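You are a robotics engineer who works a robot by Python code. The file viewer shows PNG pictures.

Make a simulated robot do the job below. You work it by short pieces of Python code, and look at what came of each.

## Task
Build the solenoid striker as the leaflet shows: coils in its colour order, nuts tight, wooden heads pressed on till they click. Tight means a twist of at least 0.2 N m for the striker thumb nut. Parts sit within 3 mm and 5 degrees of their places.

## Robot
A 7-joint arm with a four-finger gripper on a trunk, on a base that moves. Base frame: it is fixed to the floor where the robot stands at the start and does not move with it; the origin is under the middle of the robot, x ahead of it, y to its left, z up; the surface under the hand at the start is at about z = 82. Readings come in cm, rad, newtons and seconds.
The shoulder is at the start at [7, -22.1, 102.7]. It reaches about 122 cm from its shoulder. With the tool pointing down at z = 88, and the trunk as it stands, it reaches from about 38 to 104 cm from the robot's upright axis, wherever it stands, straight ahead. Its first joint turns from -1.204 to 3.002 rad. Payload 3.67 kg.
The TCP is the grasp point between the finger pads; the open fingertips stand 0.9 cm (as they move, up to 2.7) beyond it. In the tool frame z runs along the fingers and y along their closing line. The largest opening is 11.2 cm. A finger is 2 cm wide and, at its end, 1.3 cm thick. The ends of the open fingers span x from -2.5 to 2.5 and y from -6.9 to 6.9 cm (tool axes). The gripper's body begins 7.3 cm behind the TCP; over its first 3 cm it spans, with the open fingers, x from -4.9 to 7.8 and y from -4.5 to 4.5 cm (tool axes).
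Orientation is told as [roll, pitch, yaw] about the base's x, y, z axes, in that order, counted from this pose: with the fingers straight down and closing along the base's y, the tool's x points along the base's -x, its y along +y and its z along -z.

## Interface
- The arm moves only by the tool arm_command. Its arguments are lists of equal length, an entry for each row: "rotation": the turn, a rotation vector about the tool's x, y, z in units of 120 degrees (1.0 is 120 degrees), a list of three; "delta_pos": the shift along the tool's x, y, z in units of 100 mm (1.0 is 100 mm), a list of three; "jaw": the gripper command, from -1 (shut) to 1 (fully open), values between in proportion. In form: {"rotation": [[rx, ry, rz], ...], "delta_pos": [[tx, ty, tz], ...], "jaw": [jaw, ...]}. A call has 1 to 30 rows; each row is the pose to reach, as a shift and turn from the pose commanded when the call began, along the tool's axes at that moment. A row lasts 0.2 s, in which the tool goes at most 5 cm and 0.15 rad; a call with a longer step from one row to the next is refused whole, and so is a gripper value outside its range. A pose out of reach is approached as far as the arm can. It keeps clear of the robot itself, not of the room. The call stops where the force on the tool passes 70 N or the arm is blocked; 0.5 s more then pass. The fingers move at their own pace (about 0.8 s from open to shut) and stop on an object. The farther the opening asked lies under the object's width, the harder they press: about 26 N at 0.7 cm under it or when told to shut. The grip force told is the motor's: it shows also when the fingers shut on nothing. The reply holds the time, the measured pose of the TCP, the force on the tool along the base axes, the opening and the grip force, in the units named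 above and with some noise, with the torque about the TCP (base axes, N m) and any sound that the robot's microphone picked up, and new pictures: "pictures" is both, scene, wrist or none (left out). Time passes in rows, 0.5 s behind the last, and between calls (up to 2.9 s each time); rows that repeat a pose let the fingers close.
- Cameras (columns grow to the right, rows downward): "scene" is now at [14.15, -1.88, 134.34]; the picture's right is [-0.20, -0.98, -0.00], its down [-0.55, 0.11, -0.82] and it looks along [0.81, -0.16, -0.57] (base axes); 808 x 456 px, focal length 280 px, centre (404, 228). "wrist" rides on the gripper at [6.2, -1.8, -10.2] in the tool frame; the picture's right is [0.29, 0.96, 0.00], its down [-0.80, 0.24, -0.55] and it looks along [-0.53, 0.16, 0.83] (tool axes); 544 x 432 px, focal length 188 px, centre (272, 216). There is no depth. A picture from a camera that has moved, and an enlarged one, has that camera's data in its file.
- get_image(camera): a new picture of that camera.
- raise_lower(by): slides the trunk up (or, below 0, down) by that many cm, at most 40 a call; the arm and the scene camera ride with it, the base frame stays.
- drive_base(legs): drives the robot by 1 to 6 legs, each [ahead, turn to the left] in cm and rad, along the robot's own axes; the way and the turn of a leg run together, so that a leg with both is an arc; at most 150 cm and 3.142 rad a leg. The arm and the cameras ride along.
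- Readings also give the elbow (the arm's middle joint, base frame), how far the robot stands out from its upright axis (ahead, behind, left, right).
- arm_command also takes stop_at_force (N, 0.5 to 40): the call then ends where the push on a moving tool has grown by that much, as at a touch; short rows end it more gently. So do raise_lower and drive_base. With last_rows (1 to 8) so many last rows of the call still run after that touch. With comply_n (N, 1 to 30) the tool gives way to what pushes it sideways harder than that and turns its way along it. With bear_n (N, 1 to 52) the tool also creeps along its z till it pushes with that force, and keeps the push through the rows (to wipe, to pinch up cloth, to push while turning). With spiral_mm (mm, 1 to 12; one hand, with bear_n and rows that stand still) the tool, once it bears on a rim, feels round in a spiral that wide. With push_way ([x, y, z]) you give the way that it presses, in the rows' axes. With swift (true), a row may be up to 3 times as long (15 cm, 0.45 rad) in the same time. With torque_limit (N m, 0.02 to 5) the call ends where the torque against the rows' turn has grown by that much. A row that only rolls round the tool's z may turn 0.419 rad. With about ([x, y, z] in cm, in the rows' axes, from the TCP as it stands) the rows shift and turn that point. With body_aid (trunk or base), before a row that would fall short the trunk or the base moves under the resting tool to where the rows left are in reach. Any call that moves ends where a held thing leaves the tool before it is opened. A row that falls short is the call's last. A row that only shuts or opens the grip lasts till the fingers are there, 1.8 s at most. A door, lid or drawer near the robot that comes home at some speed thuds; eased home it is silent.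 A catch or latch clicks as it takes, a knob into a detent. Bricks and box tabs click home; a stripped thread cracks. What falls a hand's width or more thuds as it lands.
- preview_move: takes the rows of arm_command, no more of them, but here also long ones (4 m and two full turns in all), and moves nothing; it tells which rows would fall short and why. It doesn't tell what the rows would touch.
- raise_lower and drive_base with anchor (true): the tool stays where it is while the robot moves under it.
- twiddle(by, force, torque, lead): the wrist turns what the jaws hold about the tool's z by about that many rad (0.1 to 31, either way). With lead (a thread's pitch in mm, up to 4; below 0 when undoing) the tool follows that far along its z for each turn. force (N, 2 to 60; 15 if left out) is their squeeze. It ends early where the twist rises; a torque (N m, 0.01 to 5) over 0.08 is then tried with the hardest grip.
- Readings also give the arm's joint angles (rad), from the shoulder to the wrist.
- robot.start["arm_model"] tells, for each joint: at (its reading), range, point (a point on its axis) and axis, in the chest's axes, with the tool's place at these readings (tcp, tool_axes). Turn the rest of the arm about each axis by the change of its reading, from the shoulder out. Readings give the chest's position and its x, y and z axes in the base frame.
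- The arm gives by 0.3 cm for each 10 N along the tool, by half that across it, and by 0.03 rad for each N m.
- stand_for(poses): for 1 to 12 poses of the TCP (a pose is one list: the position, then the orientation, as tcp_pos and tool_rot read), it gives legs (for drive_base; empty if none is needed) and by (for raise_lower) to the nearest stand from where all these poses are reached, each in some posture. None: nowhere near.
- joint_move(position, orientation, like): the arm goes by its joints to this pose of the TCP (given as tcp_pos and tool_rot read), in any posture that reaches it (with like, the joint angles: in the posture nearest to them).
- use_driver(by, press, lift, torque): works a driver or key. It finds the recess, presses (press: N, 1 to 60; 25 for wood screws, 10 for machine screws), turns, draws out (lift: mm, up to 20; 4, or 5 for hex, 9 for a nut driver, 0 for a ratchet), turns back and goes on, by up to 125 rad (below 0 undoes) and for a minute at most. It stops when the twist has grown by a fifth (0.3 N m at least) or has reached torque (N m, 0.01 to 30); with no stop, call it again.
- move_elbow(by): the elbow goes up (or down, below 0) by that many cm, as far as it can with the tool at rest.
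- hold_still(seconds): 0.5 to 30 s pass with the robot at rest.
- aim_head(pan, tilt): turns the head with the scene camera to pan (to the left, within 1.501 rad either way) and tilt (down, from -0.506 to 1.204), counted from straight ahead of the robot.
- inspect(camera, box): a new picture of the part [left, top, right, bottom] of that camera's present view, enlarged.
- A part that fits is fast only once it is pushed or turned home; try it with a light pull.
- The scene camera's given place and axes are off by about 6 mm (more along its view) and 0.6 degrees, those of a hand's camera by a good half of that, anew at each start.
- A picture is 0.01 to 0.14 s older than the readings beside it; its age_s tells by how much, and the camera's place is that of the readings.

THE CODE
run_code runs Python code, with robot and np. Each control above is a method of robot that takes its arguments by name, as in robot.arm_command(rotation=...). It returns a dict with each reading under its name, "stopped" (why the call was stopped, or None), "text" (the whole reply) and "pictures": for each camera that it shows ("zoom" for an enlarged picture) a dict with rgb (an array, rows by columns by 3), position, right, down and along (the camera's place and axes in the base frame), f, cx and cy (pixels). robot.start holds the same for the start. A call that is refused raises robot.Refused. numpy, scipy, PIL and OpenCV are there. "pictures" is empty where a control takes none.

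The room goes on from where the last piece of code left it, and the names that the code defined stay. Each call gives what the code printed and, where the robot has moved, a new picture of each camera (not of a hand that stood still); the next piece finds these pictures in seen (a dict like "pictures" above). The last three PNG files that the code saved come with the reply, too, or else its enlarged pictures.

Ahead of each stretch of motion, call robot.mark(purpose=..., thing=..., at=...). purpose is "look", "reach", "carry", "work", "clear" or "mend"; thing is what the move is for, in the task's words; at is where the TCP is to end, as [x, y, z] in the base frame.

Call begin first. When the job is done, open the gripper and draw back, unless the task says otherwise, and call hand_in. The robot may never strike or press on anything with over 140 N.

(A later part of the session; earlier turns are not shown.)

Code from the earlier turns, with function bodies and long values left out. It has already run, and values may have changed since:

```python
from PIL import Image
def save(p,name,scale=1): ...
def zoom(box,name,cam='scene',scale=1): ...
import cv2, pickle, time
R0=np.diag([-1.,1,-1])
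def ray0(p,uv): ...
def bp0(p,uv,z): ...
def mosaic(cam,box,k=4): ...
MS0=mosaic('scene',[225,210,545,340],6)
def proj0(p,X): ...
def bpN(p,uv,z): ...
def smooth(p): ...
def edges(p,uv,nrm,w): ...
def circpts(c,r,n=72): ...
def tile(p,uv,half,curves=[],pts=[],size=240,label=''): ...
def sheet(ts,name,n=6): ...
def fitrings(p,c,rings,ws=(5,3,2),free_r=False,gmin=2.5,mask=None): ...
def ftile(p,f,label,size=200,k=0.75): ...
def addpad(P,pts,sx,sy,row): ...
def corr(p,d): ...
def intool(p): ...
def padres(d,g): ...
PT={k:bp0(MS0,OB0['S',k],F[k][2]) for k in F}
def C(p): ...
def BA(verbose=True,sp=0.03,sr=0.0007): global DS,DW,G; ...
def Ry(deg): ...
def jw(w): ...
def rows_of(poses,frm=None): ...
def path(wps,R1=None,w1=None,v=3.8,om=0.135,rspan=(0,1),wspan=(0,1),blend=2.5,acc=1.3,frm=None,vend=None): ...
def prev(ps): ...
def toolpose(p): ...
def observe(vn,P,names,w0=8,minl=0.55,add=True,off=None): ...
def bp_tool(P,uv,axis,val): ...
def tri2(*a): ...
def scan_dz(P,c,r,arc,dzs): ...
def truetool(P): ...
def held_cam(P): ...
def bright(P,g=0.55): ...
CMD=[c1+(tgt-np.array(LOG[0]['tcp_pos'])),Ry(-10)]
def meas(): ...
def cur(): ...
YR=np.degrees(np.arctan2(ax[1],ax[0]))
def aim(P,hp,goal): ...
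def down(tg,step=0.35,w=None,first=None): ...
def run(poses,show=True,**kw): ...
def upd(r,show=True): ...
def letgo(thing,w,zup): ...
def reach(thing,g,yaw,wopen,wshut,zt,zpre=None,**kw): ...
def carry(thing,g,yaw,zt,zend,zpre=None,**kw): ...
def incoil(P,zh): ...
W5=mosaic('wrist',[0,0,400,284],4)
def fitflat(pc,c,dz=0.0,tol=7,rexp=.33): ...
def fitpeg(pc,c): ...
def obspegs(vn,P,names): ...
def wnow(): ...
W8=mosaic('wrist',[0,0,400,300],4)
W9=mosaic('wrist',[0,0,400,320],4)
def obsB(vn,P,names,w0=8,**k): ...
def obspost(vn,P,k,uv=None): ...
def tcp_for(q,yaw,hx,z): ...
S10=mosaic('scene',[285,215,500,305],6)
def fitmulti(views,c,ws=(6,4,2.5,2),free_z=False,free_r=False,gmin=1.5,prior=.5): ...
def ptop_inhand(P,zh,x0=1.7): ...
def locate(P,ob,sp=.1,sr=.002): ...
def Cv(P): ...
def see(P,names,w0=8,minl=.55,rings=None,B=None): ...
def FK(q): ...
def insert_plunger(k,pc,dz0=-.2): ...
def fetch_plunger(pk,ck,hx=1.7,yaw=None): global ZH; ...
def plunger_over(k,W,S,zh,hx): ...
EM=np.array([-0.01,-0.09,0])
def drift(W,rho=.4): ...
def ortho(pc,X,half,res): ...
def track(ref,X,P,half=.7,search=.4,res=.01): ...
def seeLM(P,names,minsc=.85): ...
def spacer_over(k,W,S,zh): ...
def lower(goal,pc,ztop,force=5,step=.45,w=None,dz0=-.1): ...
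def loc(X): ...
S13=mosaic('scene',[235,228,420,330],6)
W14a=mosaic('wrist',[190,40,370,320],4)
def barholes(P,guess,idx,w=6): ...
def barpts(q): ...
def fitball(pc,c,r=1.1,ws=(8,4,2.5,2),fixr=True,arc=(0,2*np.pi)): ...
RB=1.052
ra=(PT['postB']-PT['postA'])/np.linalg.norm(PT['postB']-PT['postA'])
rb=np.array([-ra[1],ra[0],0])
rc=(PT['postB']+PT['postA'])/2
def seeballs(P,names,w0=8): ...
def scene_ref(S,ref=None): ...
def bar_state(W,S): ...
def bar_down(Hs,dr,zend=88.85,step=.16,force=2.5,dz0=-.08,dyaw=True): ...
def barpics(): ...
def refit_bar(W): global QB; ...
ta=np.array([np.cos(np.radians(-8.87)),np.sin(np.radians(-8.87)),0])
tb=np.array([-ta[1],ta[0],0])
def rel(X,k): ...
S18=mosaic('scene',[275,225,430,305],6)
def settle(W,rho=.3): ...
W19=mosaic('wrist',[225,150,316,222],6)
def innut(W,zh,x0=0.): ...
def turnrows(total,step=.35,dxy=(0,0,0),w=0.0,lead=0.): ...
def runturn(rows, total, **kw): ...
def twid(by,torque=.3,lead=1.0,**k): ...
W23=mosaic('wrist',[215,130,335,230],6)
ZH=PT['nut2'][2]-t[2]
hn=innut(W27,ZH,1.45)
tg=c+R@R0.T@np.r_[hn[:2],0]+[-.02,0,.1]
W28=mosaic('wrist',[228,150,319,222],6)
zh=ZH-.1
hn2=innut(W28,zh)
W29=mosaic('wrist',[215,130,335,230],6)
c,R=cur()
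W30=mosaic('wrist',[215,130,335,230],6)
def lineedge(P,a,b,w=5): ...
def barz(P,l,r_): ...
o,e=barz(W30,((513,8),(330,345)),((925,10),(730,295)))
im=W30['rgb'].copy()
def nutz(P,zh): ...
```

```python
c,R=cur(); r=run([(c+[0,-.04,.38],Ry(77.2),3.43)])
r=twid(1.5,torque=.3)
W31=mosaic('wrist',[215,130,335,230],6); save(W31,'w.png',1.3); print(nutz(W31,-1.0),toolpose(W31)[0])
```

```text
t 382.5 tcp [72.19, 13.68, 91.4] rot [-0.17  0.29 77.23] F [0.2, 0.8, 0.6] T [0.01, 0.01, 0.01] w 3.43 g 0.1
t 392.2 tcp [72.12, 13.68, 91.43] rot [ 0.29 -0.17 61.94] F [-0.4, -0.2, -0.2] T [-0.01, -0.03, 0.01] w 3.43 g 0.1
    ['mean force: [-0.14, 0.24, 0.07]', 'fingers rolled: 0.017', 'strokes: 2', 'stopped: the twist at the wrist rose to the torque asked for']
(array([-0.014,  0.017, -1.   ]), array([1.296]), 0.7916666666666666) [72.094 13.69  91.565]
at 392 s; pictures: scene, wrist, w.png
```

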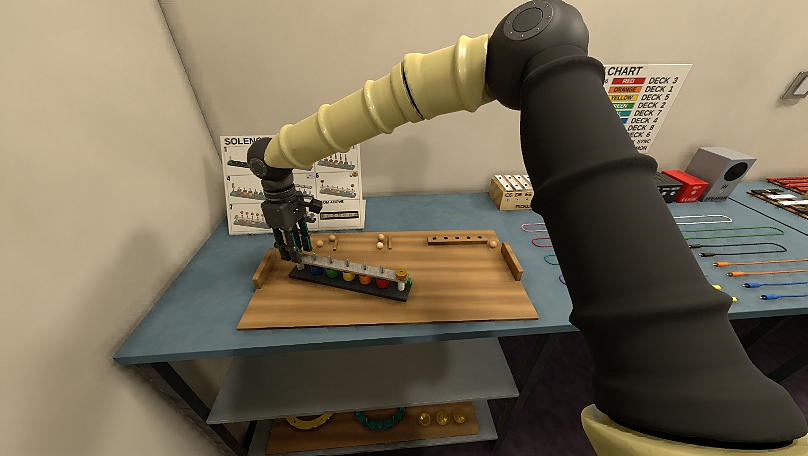

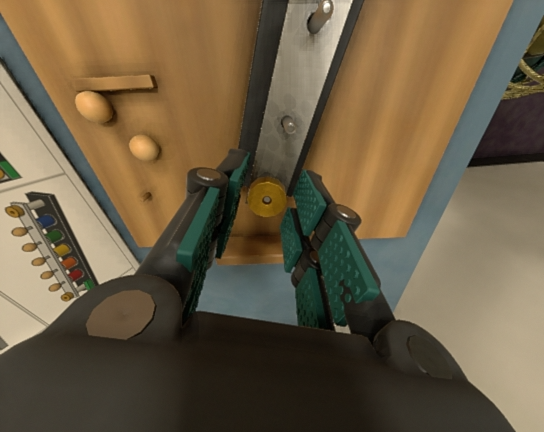

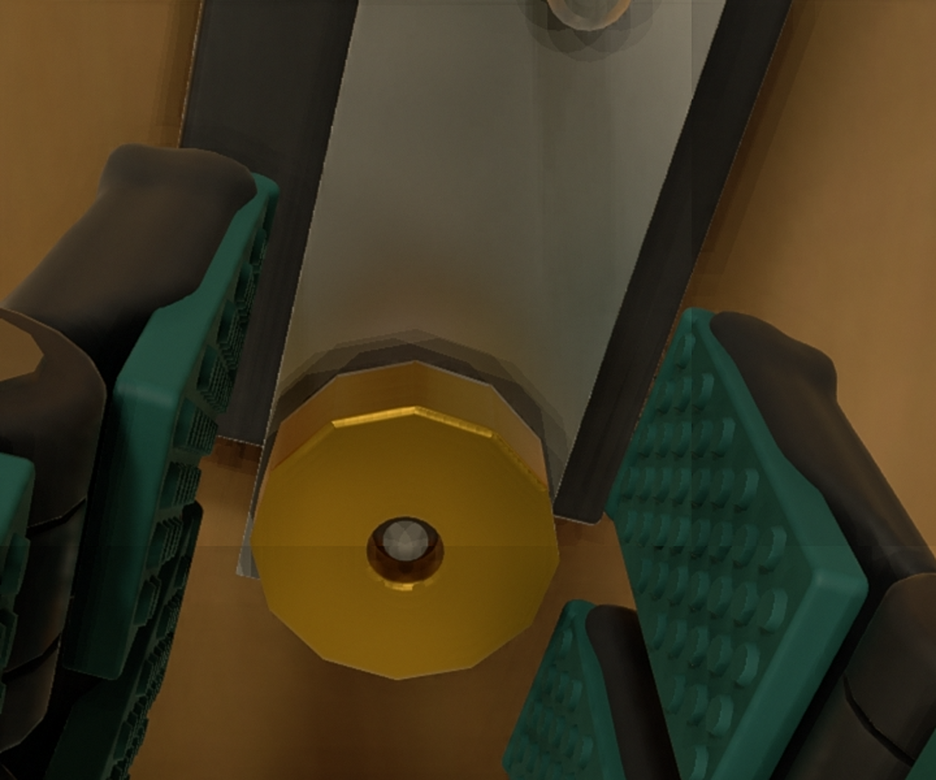

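```python
ZT=83.68
def height(P,top,bot):
    B=bp0(Cv(P),bot,ZT); o,d=ray0(Cv(P),top); s_=((B-o)[:2]@d[:2])/(d[:2]@d[:2]); return (o+s_*d)[2]-ZT
print('divider height',height(W8,(310,421),(347,418)),height(W9,(356,648),(383,641)),height(W5,(607,790),(629,779)),height(MS0,(984,220),(984,231)))
print('rack height',height(S10,(861,151),(860,179)),height(MS0,(1220,180),(1219,207)))
zd=84.2
D1=np.array([bp0(Cv(W5),a,zd)[:2] for a in [(600,753),(607,790),(358,795),(349,770)]]); D2=np.array([bp0(Cv(W9),a,zd)[:2] for a in [(338,613),(356,648),(79,653),(56,618)]])
print([rel(np.r_[q,0],'b4') for q in D1]); print([rel(np.r_[q,0],'b1') for q in D2])
zr=85.2
for z in (85.1,85.2,85.36): print(z,[rel(bp0(Cv(S10),a,z),'b5') for a in [(1217,147),(1206,110)]],rel(bp0(Cv(S10),(1215,170),ZT),'b5'))
print('handle',[rel(bp0(Cv(MS0),a,z),'b5') for a,z in [((1657,243),ZT),((1672,187),87.15),((1693,185),87.15)]])
save(mosaic('scene',[455,222,525,262],6),'s.png',2.5)
```

```text
divider height 0.8306789532253873 0.6710648212039985 0.7790434534416022 0.6777282078108726
rack height 1.7279649206530223 1.6655295424846486
[array([-4.85, -1.98,  0.  ]), array([-4.65, -1.03,  0.  ]), array([ 1.29, -1.02,  0.  ]), array([ 1.13, -1.67,  0.  ])]
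[array([-0.57, -3.36,  0.  ]), array([-0.53, -2.63,  0.  ]), array([ 5.4 , -2.66,  0.  ]), array([ 5.32, -3.39,  0.  ])]
85.1 [array([ 1.45,  1.21, 85.1 ]), array([ 4.51,  0.89, 85.1 ])] [ 1.44  1.07 83.68]
85.2 [array([ 1.33,  1.27, 85.2 ]), array([ 4.38,  0.94, 85.2 ])] [ 1.44  1.07 83.68]
85.36 [array([ 1.12,  1.35, 85.36]), array([ 4.16,  1.03, 85.36])] [ 1.44  1.07 83.68]
handle [array([-2.11, -1.85, 83.68]), array([-2.23, -1.81, 87.15]), array([-2.12, -2.84, 87.15])]
at 392 s; pictures: s.png
```

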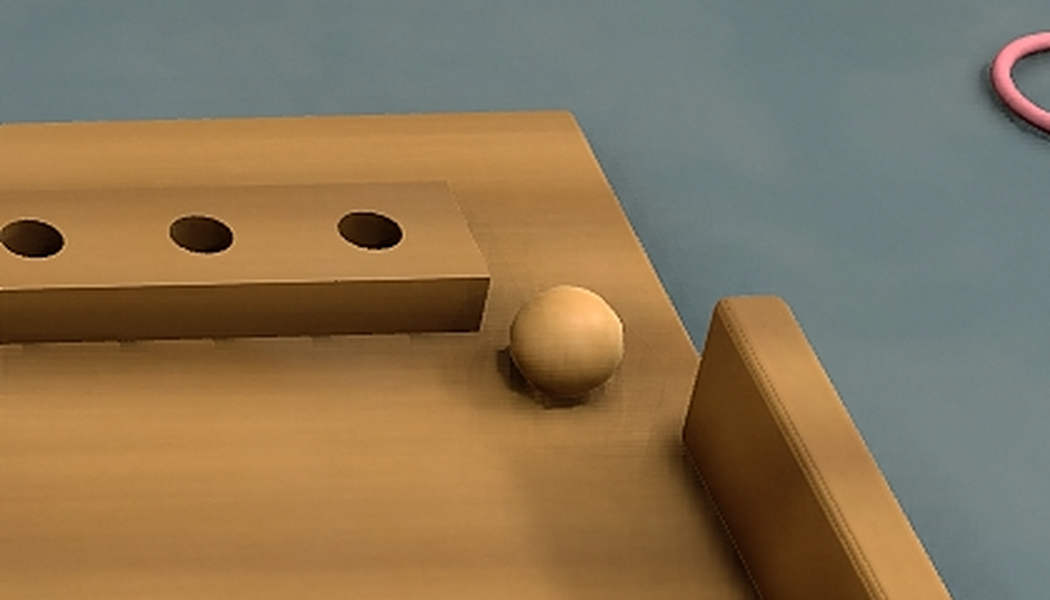

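```python
def poly_from(k,pts): return np.array([(PT[k]+a*ta+b*tb)[:2] for a,b in pts])
OBST={'div1':poly_from('b4',[(-4.8,-1.7),(-4.8,-1.05),(1.2,-1.05),(1.2,-1.7)]),'div2':poly_from('b1',[(-.6,-3.35),(-.6,-2.63),(5.4,-2.63),(5.4,-3.35)]),
'rack':poly_from('b5',[(1.35,1.15),(4.4,1.0),(4.4,18),(1.35,18)]),'handle':poly_from('b5',[(-2.12,-1.83),(-2.12,-2.9),(-14,-2.9),(-14,-1.83)])}
def sdpoly(Q,P):
    d=np.full(len(Q),1e9); ins=np.array([cv2.pointPolygonTest(P.astype(np.float32),(float(q[0]),float(q[1])),True) for q in Q]); return -ins
def fingerpts(c,yaw,wo,wc=1.8,hx=0.):
    a=np.array([np.cos(np.radians(yaw)),np.sin(np.radians(yaw))]); u=np.array([-a[1],a[0]]); out=[]
    for s_ in (1,-1):
        for x in np.r_[np.linspace(-2.5,-.5,5),np.linspace(.5,2.5,5)]:
            for y in np.linspace(wc/2,wo/2+1.3,7): out.append(c[:2]+a*(x+hx)+s_*u*y)
    return np.array(out)
def clear(k,yaw,others,wo=2.9,hx=0.):
    Q=fingerpts(PT[k],yaw,wo,hx=hx); d={n:sdpoly(Q,P).min() for n,P in OBST.items()}
    for o in others: d[o]=np.linalg.norm(Q-PT[o][:2],axis=1).min()-1.05
    n=min(d,key=d.get); return round(d[n],2),n
for k,others in [('b3',['b4']),('b4',[]),('b1',['b2']),('b2',['b1']),('b2',[]),('b1',[]),('b5',[])]:
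    print(k,others,[(y,)+clear(k,y,others) for y in range(-20,160,10) if clear(k,y,others)[0]>-.35])
```

```text
b3 ['b4'] [(0, np.float64(-0.26), 'b4'), (10, np.float64(0.05), 'b4'), (20, np.float64(0.25), 'b4'), (30, np.float64(0.38), 'b4'), (40, np.float64(0.25), 'b4'), (50, np.float64(0.06), 'b4'), (60, np.float64(-0.25), 'b4'), (90, np.float64(-0.01), 'b4'), (100, np.float64(0.3), 'b4'), (110, np.float64(0.49), 'b4'), (120, np.float64(0.56), 'div1'), (130, np.float64(0.5), 'b4'), (140, np.float64(0.31), 'b4'), (150, np.float64(0.0), 'b4')]
b4 [] [(-20, np.float64(-0.32), 'div1'), (-10, np.float64(-0.23), 'div1'), (0, np.float64(-0.3), 'div1'), (10, np.float64(-0.29), 'div1'), (20, np.float64(-0.25), 'div1'), (30, np.float64(-0.28), 'div1'), (40, np.float64(-0.32), 'div1'), (50, np.float64(-0.31), 'div1'), (60, np.float64(-0.32), 'div1'), (70, np.float64(-0.27), 'div1'), (80, np.float64(-0.25), 'div1'), (90, np.float64(-0.31), 'div1'), (100, np.float64(-0.31), 'div1'), (110, np.float64(-0.27), 'div1'), (120, np.float64(-0.29), 'div1'), (130, np.float64(-0.29), 'div1'), (140, np.float64(-0.27), 'div1'), (150, np.float64(-0.32), 'div1')]
b1 ['b2'] [(-10, np.float64(-0.17), 'div2'), (0, np.float64(-0.16), 'div2'), (10, np.float64(-0.3), 'div2'), (20, np.float64(-0.26), 'div2'), (50, np.float64(-0.34), 'div2'), (80, np.float64(0.08), 'div2'), (90, np.float64(0.02), 'div2'), (100, np.float64(-0.13), 'b2'), (140, np.float64(-0.24), 'div2')]
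b2 ['b1'] [(-20, np.float64(-0.34), 'div2'), (0, np.float64(-0.34), 'div2'), (10, np.float64(-0.32), 'div2'), (20, np.float64(-0.31), 'div2'), (50, np.float64(-0.31), 'div2'), (60, np.float64(-0.31), 'div2'), (70, np.float64(-0.34), 'div2'), (80, np.float64(-0.18), 'div2'), (100, np.float64(-0.34), 'div2'), (140, np.float64(-0.27), 'div2'), (150, np.float64(-0.33), 'div2')]
b2 [] [(-20, np.float64(-0.34), 'div2'), (0, np.float64(-0.34), 'div2'), (10, np.float64(-0.32), 'div2'), (20, np.float64(-0.31), 'div2'), (30, np.float64(-0.33), 'div2'), (50, np.float64(-0.31), 'div2'), (60, np.float64(-0.31), 'div2'), (70, np.float64(-0.34), 'div2'), (80, np.float64(-0.18), 'div2'), (100, np.float64(-0.34), 'div2'), (110, np.float64(-0.3), 'div2'), (140, np.float64(-0.27), 'div2'), (150, np.float64(-0.33), 'div2')]
b1 [] [(-10, np.float64(-0.17), 'div2'), (0, np.float64(-0.16), 'div2'), (10, np.float64(-0.3), 'div2'), (20, np.float64(-0.26), 'div2'), (30, np.float64(-0.29), 'div2'), (40, np.float64(-0.31), 'div2'), (50, np.float64(-0.34), 'div2'), (80, np.float64(0.08), 'div2'), (90, np.float64(0.02), 'div2'), (100, np.float64(-0.13), 'div2'), (110, np.float64(-0.29), 'div2'), (120, np.float64(-0.27), 'div2'), (130, np.float64(-0.33), 'div2'), (140, np.float64(-0.24), 'div2')]
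b5 [] [(30, np.float64(-0.03), 'rack'), (40, np.float64(-0.19), 'rack')]
at 392 s; pictures: none, as the robot has not moved
```

```python
c,R=cur(); CMD[1]=Ry(61.94); robot.mark(purpose='clear',thing='thumb nut',at=[c[0],c[1],94.5]); g=PT['b3']-EM*.7
robot.mark(purpose='reach',thing='wooden head',at=[g[0],g[1],86.05])
r=run(path([[c[0],c[1],95.3],[g[0],g[1],94.5],[g[0],g[1],88.3]],Ry(115),3.2,rspan=(.2,.8),wspan=(.25,.7),blend=2))
W32=mosaic('wrist',[180,80,360,224],6); save(W32,'w.png'); S32=mosaic('scene',[275,225,430,305],6); save(S32,'s.png',1.6)
locate(W32,seeballs(W32,['b3','b4'],12)); t,R=truetool(W32); print('ball in tool',R.T@(PT['b3']-t),'err',t-CMD[0]); print(r['robot x, y, heading'])
```

```text
t 395.3 tcp [82.13, 9.5, 88.21] rot [  0.29  -0.29 114.99] F [-0.6, 0.2, -0.6] T [-0.03, 0.02, 0.02] w 3.24 g 0.0
   b3 [0.   0.02 0.01] 0.65   b4 [ 0.03  0.02 -0.  ] 0.76
located wrist [0.029 0.004 0.001] [-0.001  0.008  0.004] res [0.]
ball in tool [-0.071 -0.129  3.872] err [-0.06  -0.186  0.134]
[0.13, -0.19, -0.003]
at 395 s; pictures: scene, wrist, w.png, s.png
```

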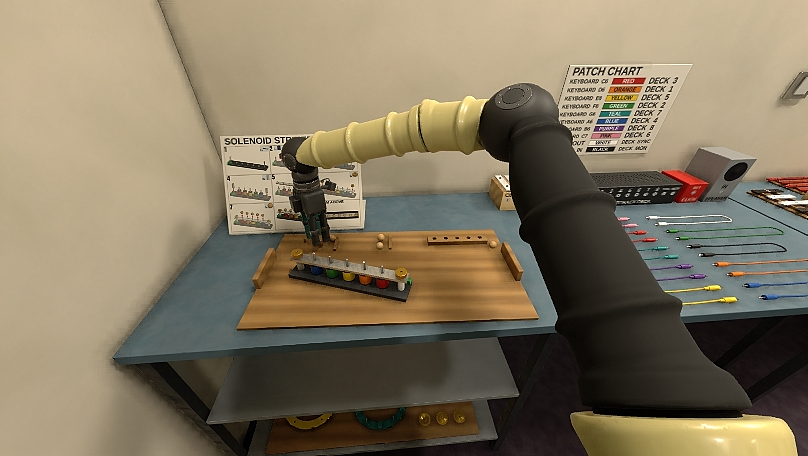

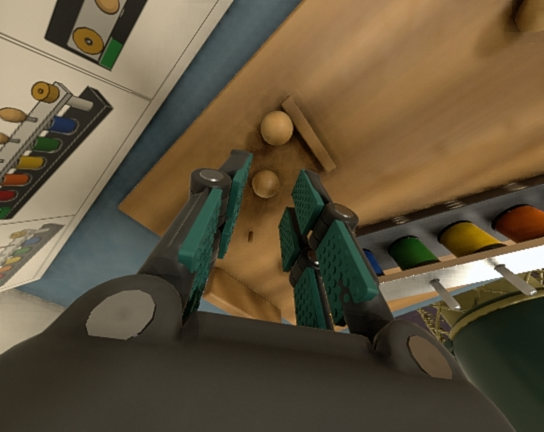

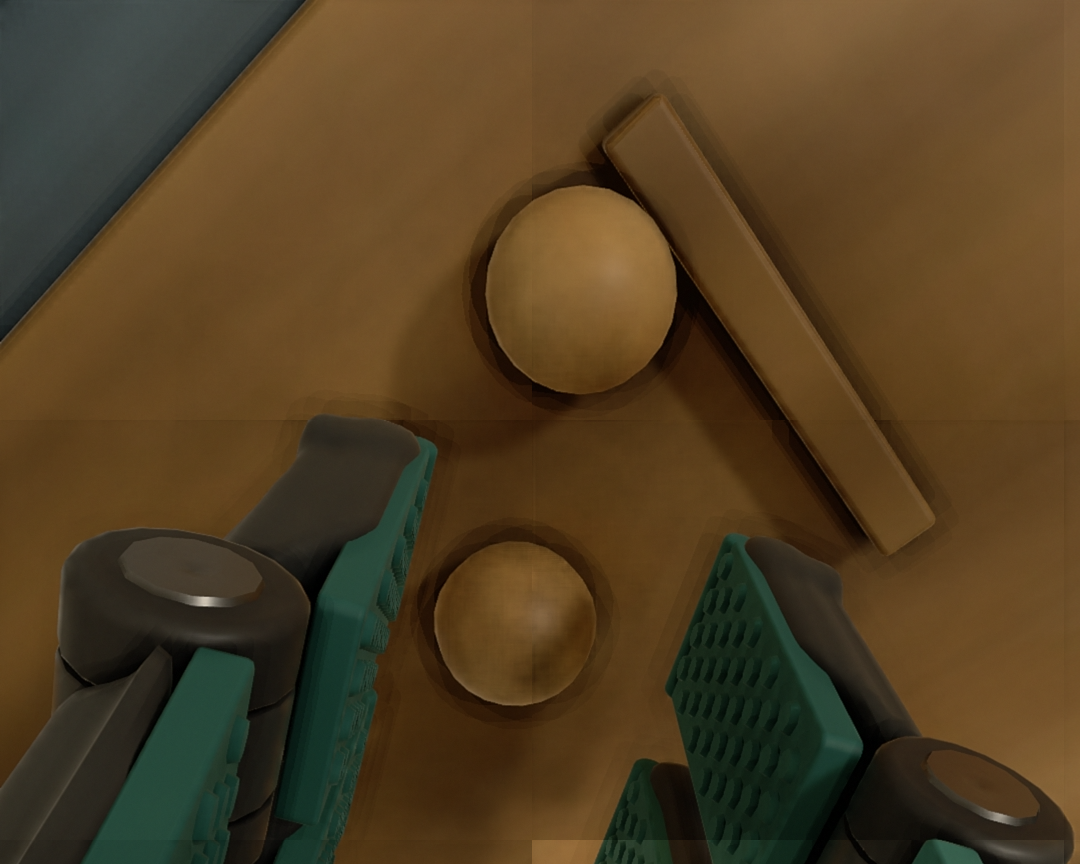

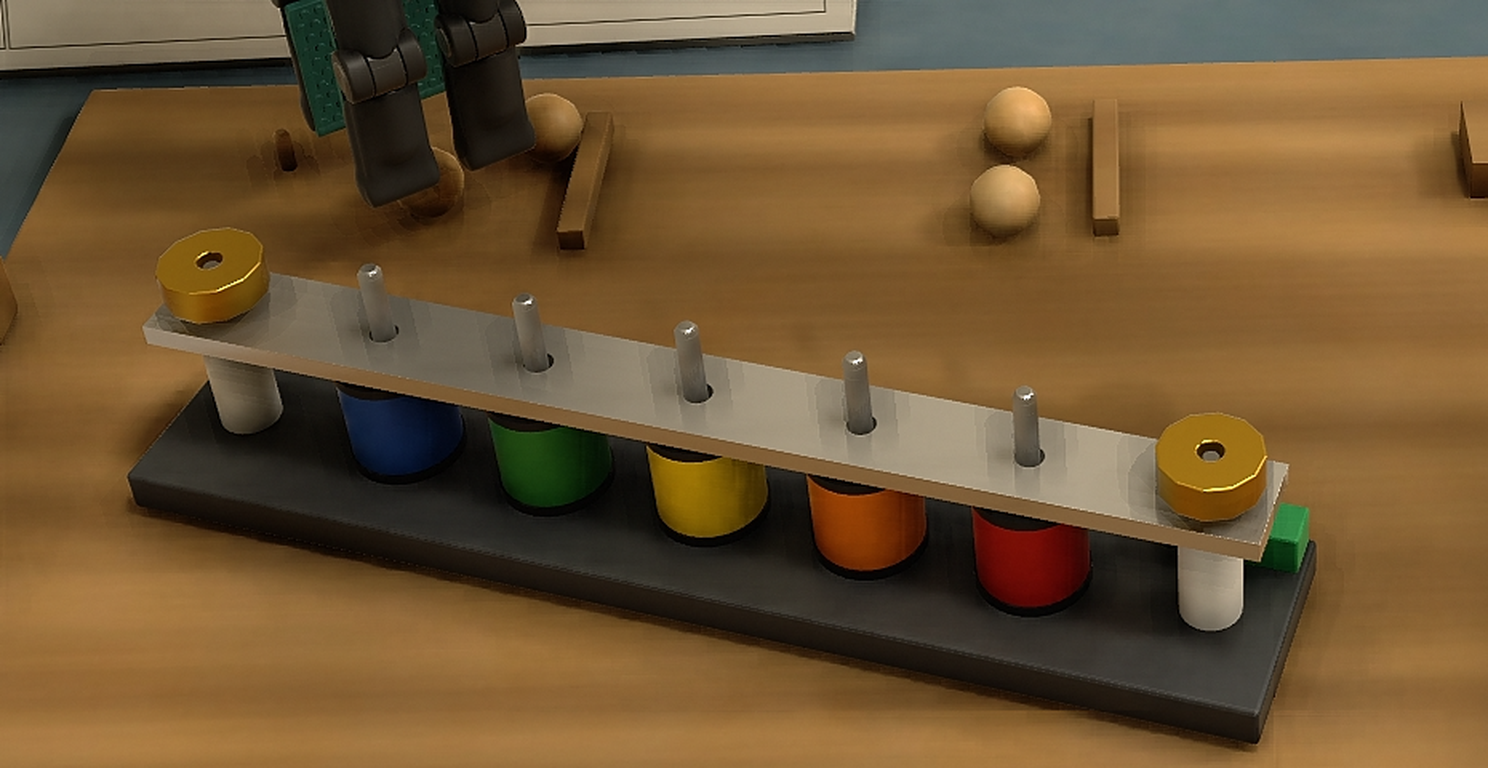

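```python
print(S32['position'],S18['position'])
for k,uv,z in [('fA',(572,222),84.3),('fB',(1107,208),84.3),('fC',(1104,92),84.3),('fD',(1478,160),85.2)]: PT[k]=bp0(Cv(S18),np.array(uv)/1.6,z)
def scene_loc(S,balls=()):
    S.pop('dv',None); ob={}; Hh,Ww=S['rgb'].shape[:2]
    for k in ['fA','fB','fC']:
        uv=proj0(Cv(S),PT[k])[0]
        if not(30<uv[0]<Ww-30 and 25<uv[1]<Hh-25): continue
        uv,sc,d=track(S18,PT[k],S,half=.7,search=.3); print('  ',k,d,round(sc,2),end='')
        if sc>.9: ob[k]=uv
    ob.update(seeballs(S,balls,4)); locate(S,ob,sp=.06,sr=.0006)
scene_loc(S32,['b1','b2'])
for k in ['sA','sB']: print(k,track(S18,PT[k],S32,half=.9,search=.4)[1:])
ts=[]; TIP={}
for k,uv in [('t5',(369,268)),('t4',(524,298)),('t3',(685,325)),('t2',(854,355)),('t1',(1024,391))]:
    X=bp0(Cv(S32),np.array(uv)/1.6,91.24); f=fitmulti([(Cv(S32),[(.2,-.03,(0,1.3)),('side',.29,-1.0,-.45)])],X,ws=(2.5,2,1.5)); TIP[k]=f['c']; ts+=f['tiles']
    g=fitmulti([(Cv(S13),[(.2,-.03,(0,1.3)),('side',.29,-1.0,-.45)])],PT[k],ws=(2.5,2,1.5))
    print(k,f['c'],f['inl'],'along %.2f across %.2f'%((f['c']-rc)@ra,(f['c']-rc)@rb),'method bias',(g['c']-PT[k])[:2])
sheet(ts,'fit.png',5)
Wc=Cv(W32); print([rel(bp0(Wc,a,84.3),'b4') for a in [(603,147),(659,94),(935,521),(889,556)]])
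```

```text
[ 14.16  -1.89 134.74] [ 14.16  -1.89 134.39]
   fA [-0.01  0.02] 0.88   fB [-0.02  0.01] 0.97   fC [-0.02  0.02] 0.95   b1 [0.01 0.02 0.01] 0.93   b2 [-0.    0.02 -0.01] 0.94
located scene [ 0.009 -0.003  0.001] [ 0.003  0.004 -0.001] res [0.2 0.2 0.5 0.1]
sA (0.9860605001449585, array([ 0.01, -0.01]))
sB (0.9936206936836243, array([-0.17,  0.09]))
t5 [70.038  9.404 91.24 ] [1.] along 8.76 across 0.15 method bias [0.013 0.003]
t4 [68.108  5.525 91.24 ] [1.] along 4.43 across 0.13 method bias [0.004 0.013]
t3 [66.241  1.576 91.24 ] [1.] along 0.06 across 0.02 method bias [0.008 0.006]
t2 [64.313 -2.414 91.24 ] [1.] along -4.37 across -0.05 method bias [ 0.024 -0.003]
t1 [62.261 -6.319 91.24 ] [1.] along -8.78 across 0.02 method bias [ 0.014 -0.007]
[array([ 0.94, -1.09, 84.3 ]), array([ 0.95, -1.85, 84.3 ]), array([-5.06, -1.85, 84.3 ]), array([-5.09, -1.15, 84.3 ])]
at 395 s; pictures: fit.png
```

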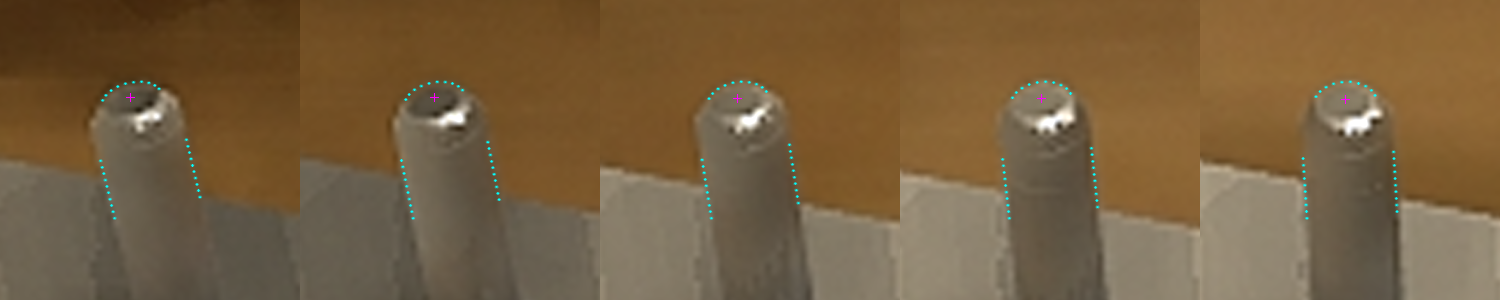

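```python
for k in TIP: PT[k]=TIP[k]-[.012,0,0]
def inball(W,zh):
    hc=held_cam(bright(W,.7)); hc0=dict(hc); c=np.array([0,0,zh]); best=None
    f=fitball(hc,c,RB,ws=(12,6,3,2),arc=(np.pi*.28,np.pi*.72)); g=fitball(hc,c,RB,ws=(12,6,3,2))
    o=hc['position']; d=g['c']-o; X=o+d*(zh-o[2])/d[2]; print('ball in hand',X,round(g['inl'],2)); sheet([ftile(hc,g,'',400,1.3)],'fit.png',1); return X
def grab_ball(k,W,wo=2.9,z=86.0,off=(0,0,0),expect_touch=False):
    global ZH
    e=settle(W); tg=np.r_[PT[k][:2],z]+off-e; c,R=cur(); n=int(np.ceil((c[2]-.4-tg[2])/.4))
    r=run([(np.r_[tg[:2],zz],R,wo) for zz in np.linspace(c[2]-.4,tg[2],n+1)],stop_at_force=3)
    return r
r=grab_ball('b3',W32); assert not r['stopped']
c,R=cur(); r=run([(c,R,0.0)])
W33=mosaic('wrist',[228,155,319,227],6); save(W33,'w.png',1.5); ZH=PT['b3'][2]-toolpose(W33)[0][2]; hb=inball(W33,ZH)
```

```text
t 397.0 tcp [82.43, 9.64, 85.9] rot [ -0.11  -0.06 114.99] F [-0.2, 0.0, 0.5] T [0.0, 0.01, 0.0] w 2.91 g 0.0
t 397.5 tcp [82.46, 9.76, 85.95] rot [  0.    -0.06 114.99] F [0.0, 0.8, -0.4] T [0.01, -0.02, 0.0] w 1.74 g 26.3
    ['mean force: [0.19, -0.11, 0.26]']
ball in hand [ 0.027  0.014 -1.503] 0.67
at 398 s; pictures: scene, wrist, w.png, fit.png
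```

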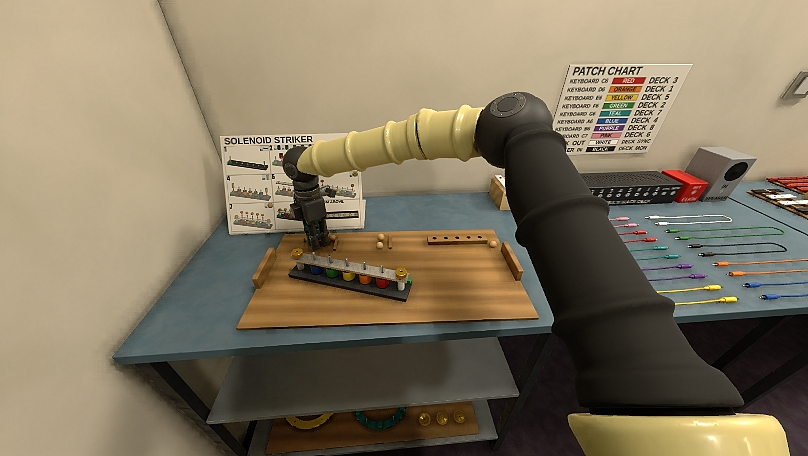

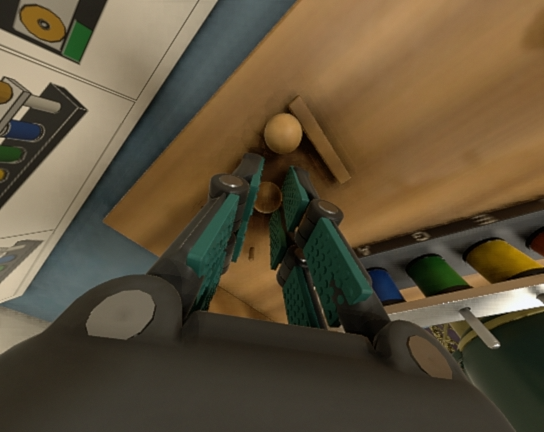

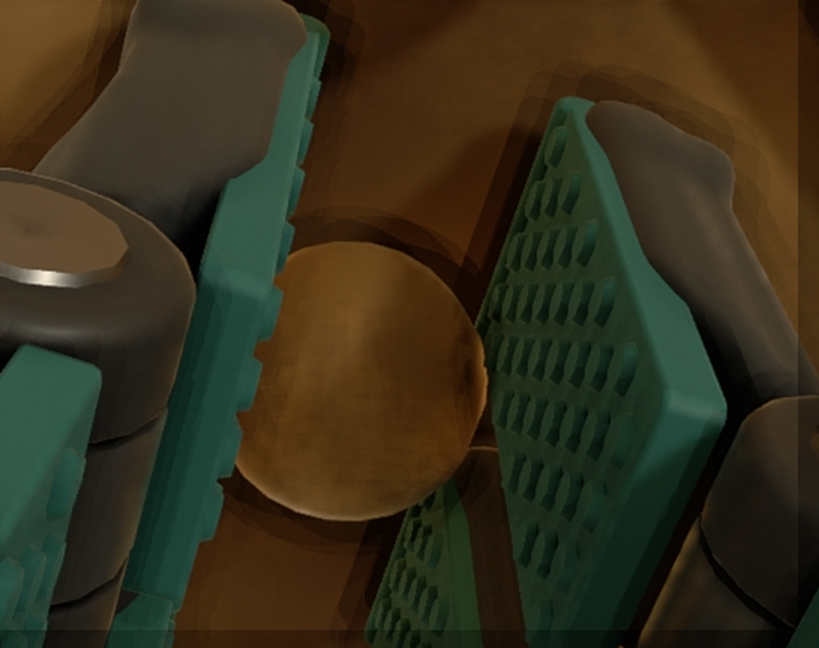

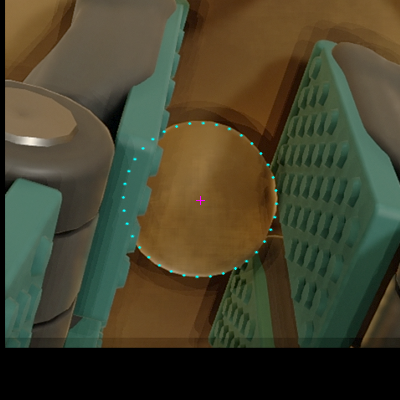

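```python
def put_ball(k,hb,zt=95.3):
    p=PT[k]; g=p-Ry(YR)@R0.T@np.r_[hb[:2],0]-EM*.8; g[2]=91.25+.89+.5-ZH
    carry('wooden head',g,YR,zt,92.4,zpre=zt+.6,blend=2)
    c,R=cur(); r=run([(c-[0,0,d],R,0.0) for d in np.arange(.2,2.05,.2)],stop_at_force=4)
    t=toolpose(wnow())[0]; print(t,'err',t-CMD[0],'ball centre z',t[2]+ZH,'tip depth',91.25-(t[2]+ZH-.89)); return r
r=put_ball('t5',hb)
W34=mosaic('wrist',[225,60,355,227],6); save(W34,'w.png'); hb2=inball(W34,ZH); zoom([285,225,365,285],'s.png');
```

```text
t 400.3 tcp [69.93, 9.42, 94.12] rot [ 0.23 -0.06 63.2 ] F [1.0, -0.4, -0.8] T [0.0, 0.04, 0.01] w 1.74 g 25.7
t 402.3 tcp [70.19, 9.43, 93.09] rot [ 0.11 -0.06 63.2 ] F [0.2, 0.3, 0.7] T [-0.02, -0.03, -0.01] w 1.74 g 25.8
    ["stopped in row 7: the force on the tool changed by as much as was asked; the commanded pose now lies on the row's line, as far along as the tool got"]
   cmd now [70.035  9.445 93.09 ]
[70.041  9.477 93.168] err [0.006 0.031 0.078] ball centre z 91.6644540437379 tip depth 0.4755459562620956
ball in hand [ 0.017  0.014 -1.503] 0.79
at 402 s; pictures: scene, wrist, w.png, fit.png, s.png
```

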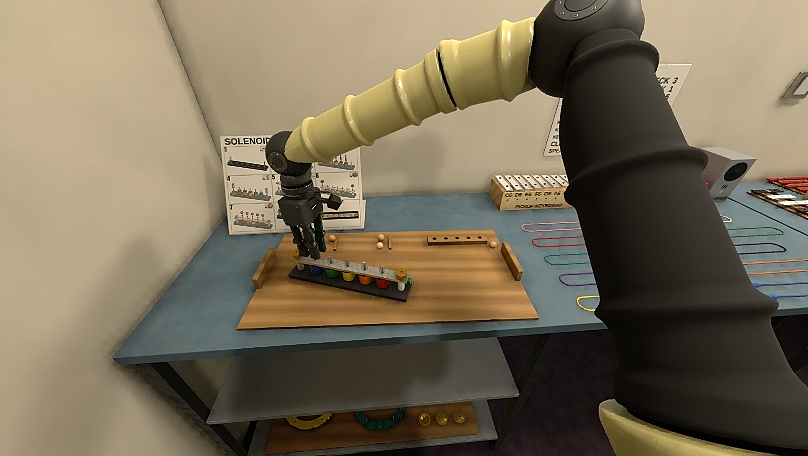

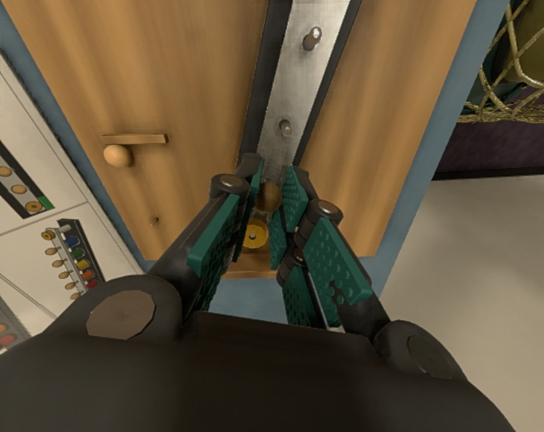

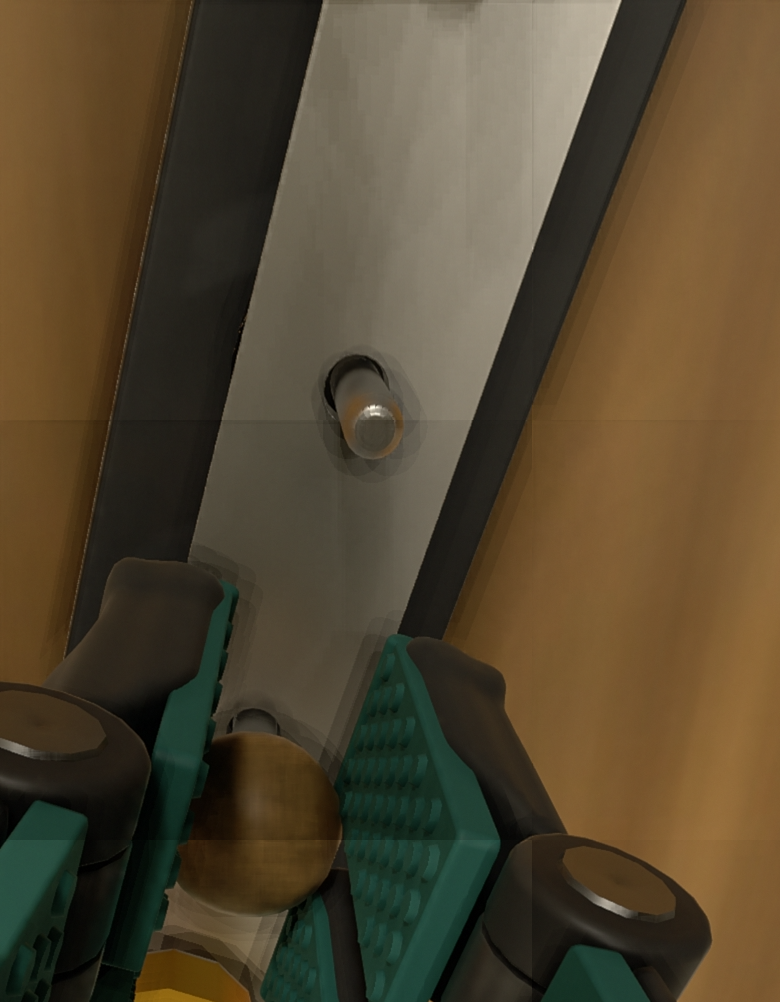

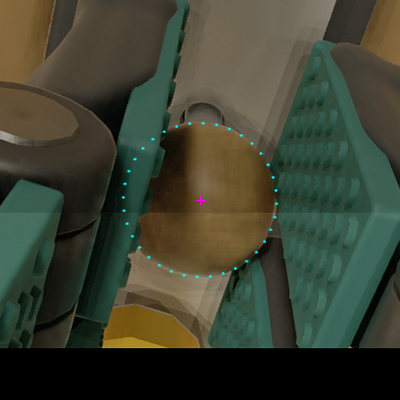

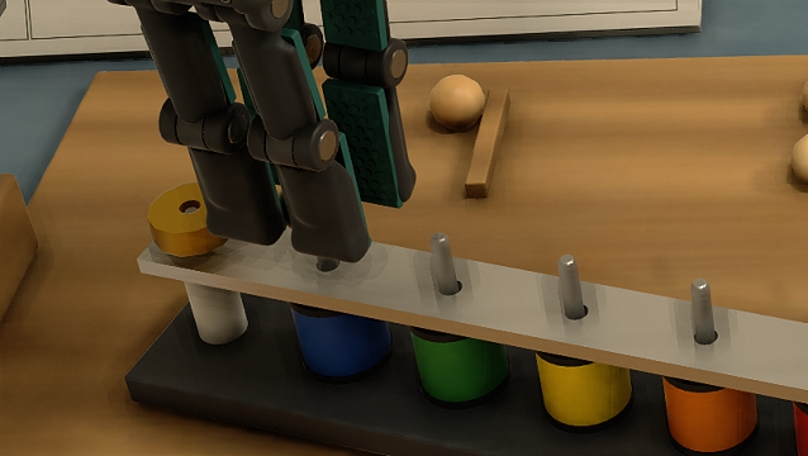

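```python
c,R=cur(); robot.mark(purpose='work',thing='wooden head',at=[c[0],c[1],92.6])
r=run([(c-[0,0,d],R,0.0) for d in np.arange(.15,1.55,.15)],stop_at_force=22)
t=toolpose(wnow())[0]; print(t,'ball centre z',t[2]+ZH)
W35=mosaic('wrist',[228,155,319,227],6); hb2=inball(W35,ZH); zoom([285,225,365,285],'s.png');
```

```text
t 404.6 tcp [70.17, 9.51, 92.46] rot [ 0.   -0.29 63.25] F [-0.3, 0.1, 14.9] T [-0.01, 0.0, 0.01] w 1.74 g 25.7
    ['heard: snap']
[69.999  9.438 92.416] ball centre z 90.91268028687132
ball in hand [ 0.018  0.014 -1.503] 0.81
at 405 s; pictures: scene, wrist, fit.png, s.png
```

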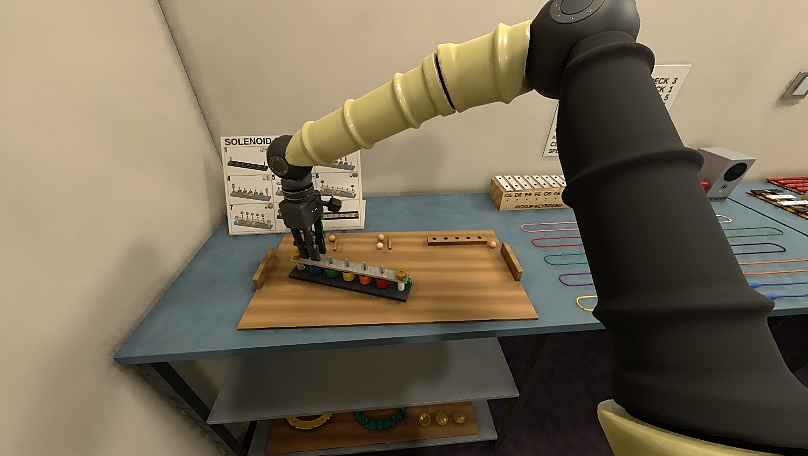

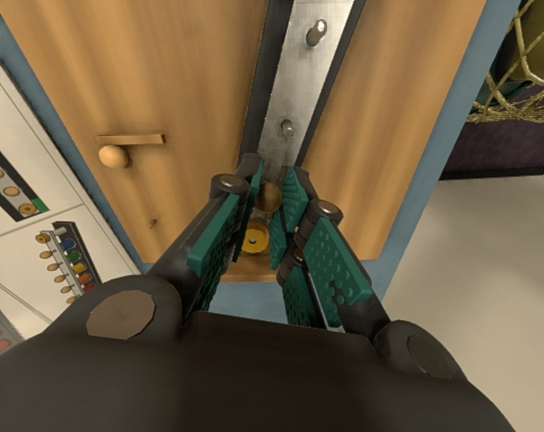

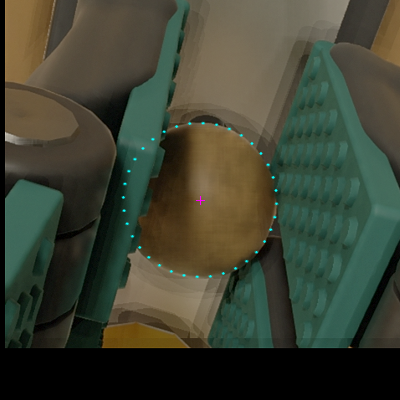

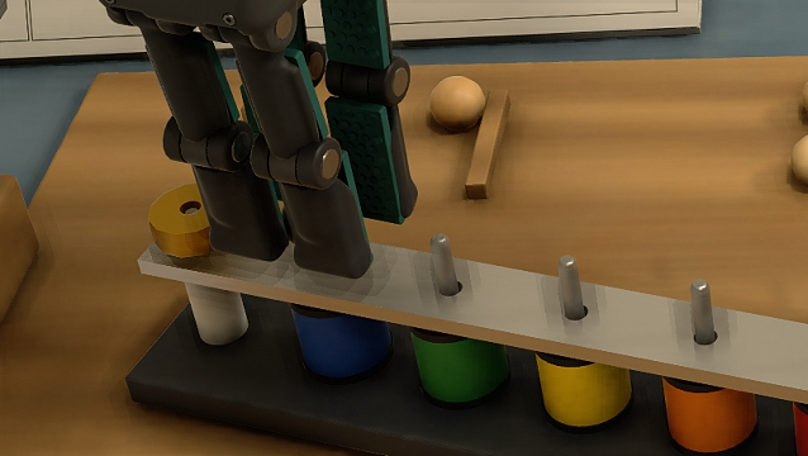

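```python
c,R=cur(); zs=r['tcp_pos'][2]
r=run([(np.r_[c[:2],z],R,0.0) for z in [92.2,92.7,93.05,93.25]])
t=toolpose(wnow())[0]; print(t,'ball centre z',t[2]+ZH); zoom([295,240,345,280],'s.png');
```

```text
t 405.8 tcp [70.21, 9.33, 93.0] rot [ 0.11 -0.11 63.25] F [-1.1, 0.8, -6.7] T [0.04, 0.06, -0.02] w 1.74 g 26.1
[70.047  9.293 93.042] ball centre z 91.5387028231121
at 406 s; pictures: scene, wrist, s.png
```

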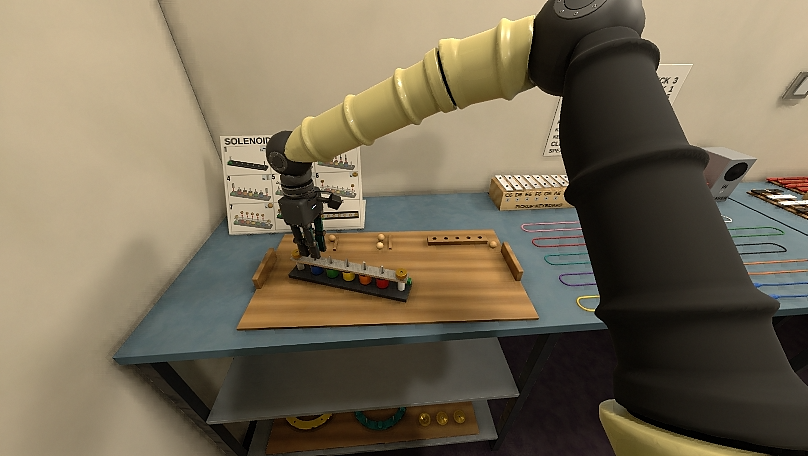

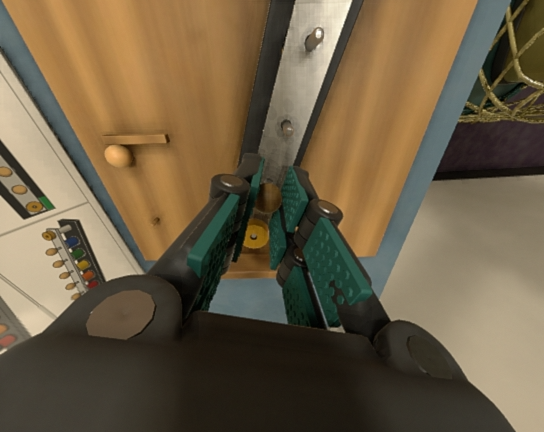

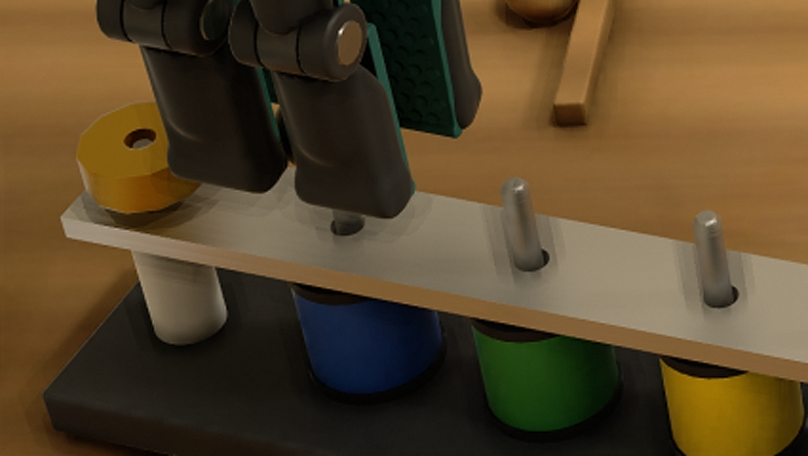

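```python
def setdown_open(z,w=3.2):
    c,R=cur(); robot.mark(purpose='clear',thing='wooden head',at=[c[0],c[1],95.3]); q=np.r_[c[:2],z]
    return run([((c+q)/2,R,0.0),(q,R,0.0),(q,R,w)])
def hover_ball(k,yaw,others=(),off=(0,0,0),zt=95.6,zh=88.2,wo=3.2):
    c,R=cur(); g=PT[k]+off-EM*.7; robot.mark(purpose='reach',thing='wooden head',at=[g[0],g[1],86.2])
    r=run(path([[c[0],c[1],zt],[g[0],g[1],zt-.8],[g[0],g[1],zh]],Ry(yaw),wo,rspan=(.2,.8),wspan=(.25,.7),blend=2))
    W=mosaic('wrist',[180,110,360,254],6); save(W,'w.png'); S=mosaic('scene',[285,225,419,301],6); save(S,'s.png',1.6)
    pc=Cv(W); ob={}
    for kk in [k]+list(others):
        f=fitball(pc,PT[kk],RB,ws=(14,6,3,2)); print(kk,(f['c']-PT[kk]).round(2),f['inl'])
        if f['inl']>.5: ob[kk]=f['uv']
    locate(W,ob); t,R=truetool(W); print('ball in tool',R.T@(PT[k]-t),'err',t-CMD[0]); return W,S
setdown_open(92.5)
W36,S36=hover_ball('b4',YR)
```

```text
t 406.7 tcp [70.14, 9.36, 92.75] rot [ 0.   -0.23 63.25] F [-0.2, -0.4, -0.1] T [-0.02, 0.01, 0.0] w 3.25 g 0.0
t 408.8 tcp [84.29, 6.37, 88.12] rot [ 0.   -0.23 63.25] F [0.6, -0.1, 0.8] T [0.02, 0.0, 0.01] w 3.25 g 0.1
b4 [-0.17  0.07  0.01] 0.7083333333333334
located wrist [-0.166 -0.039 -0.009] [ 0.013 -0.03  -0.005] res [0.1]
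ball in tool [ 0.197 -0.133  3.618] err [-0.034  0.158 -0.02 ]
at 409 s; pictures: scene, wrist, w.png, s.png
```

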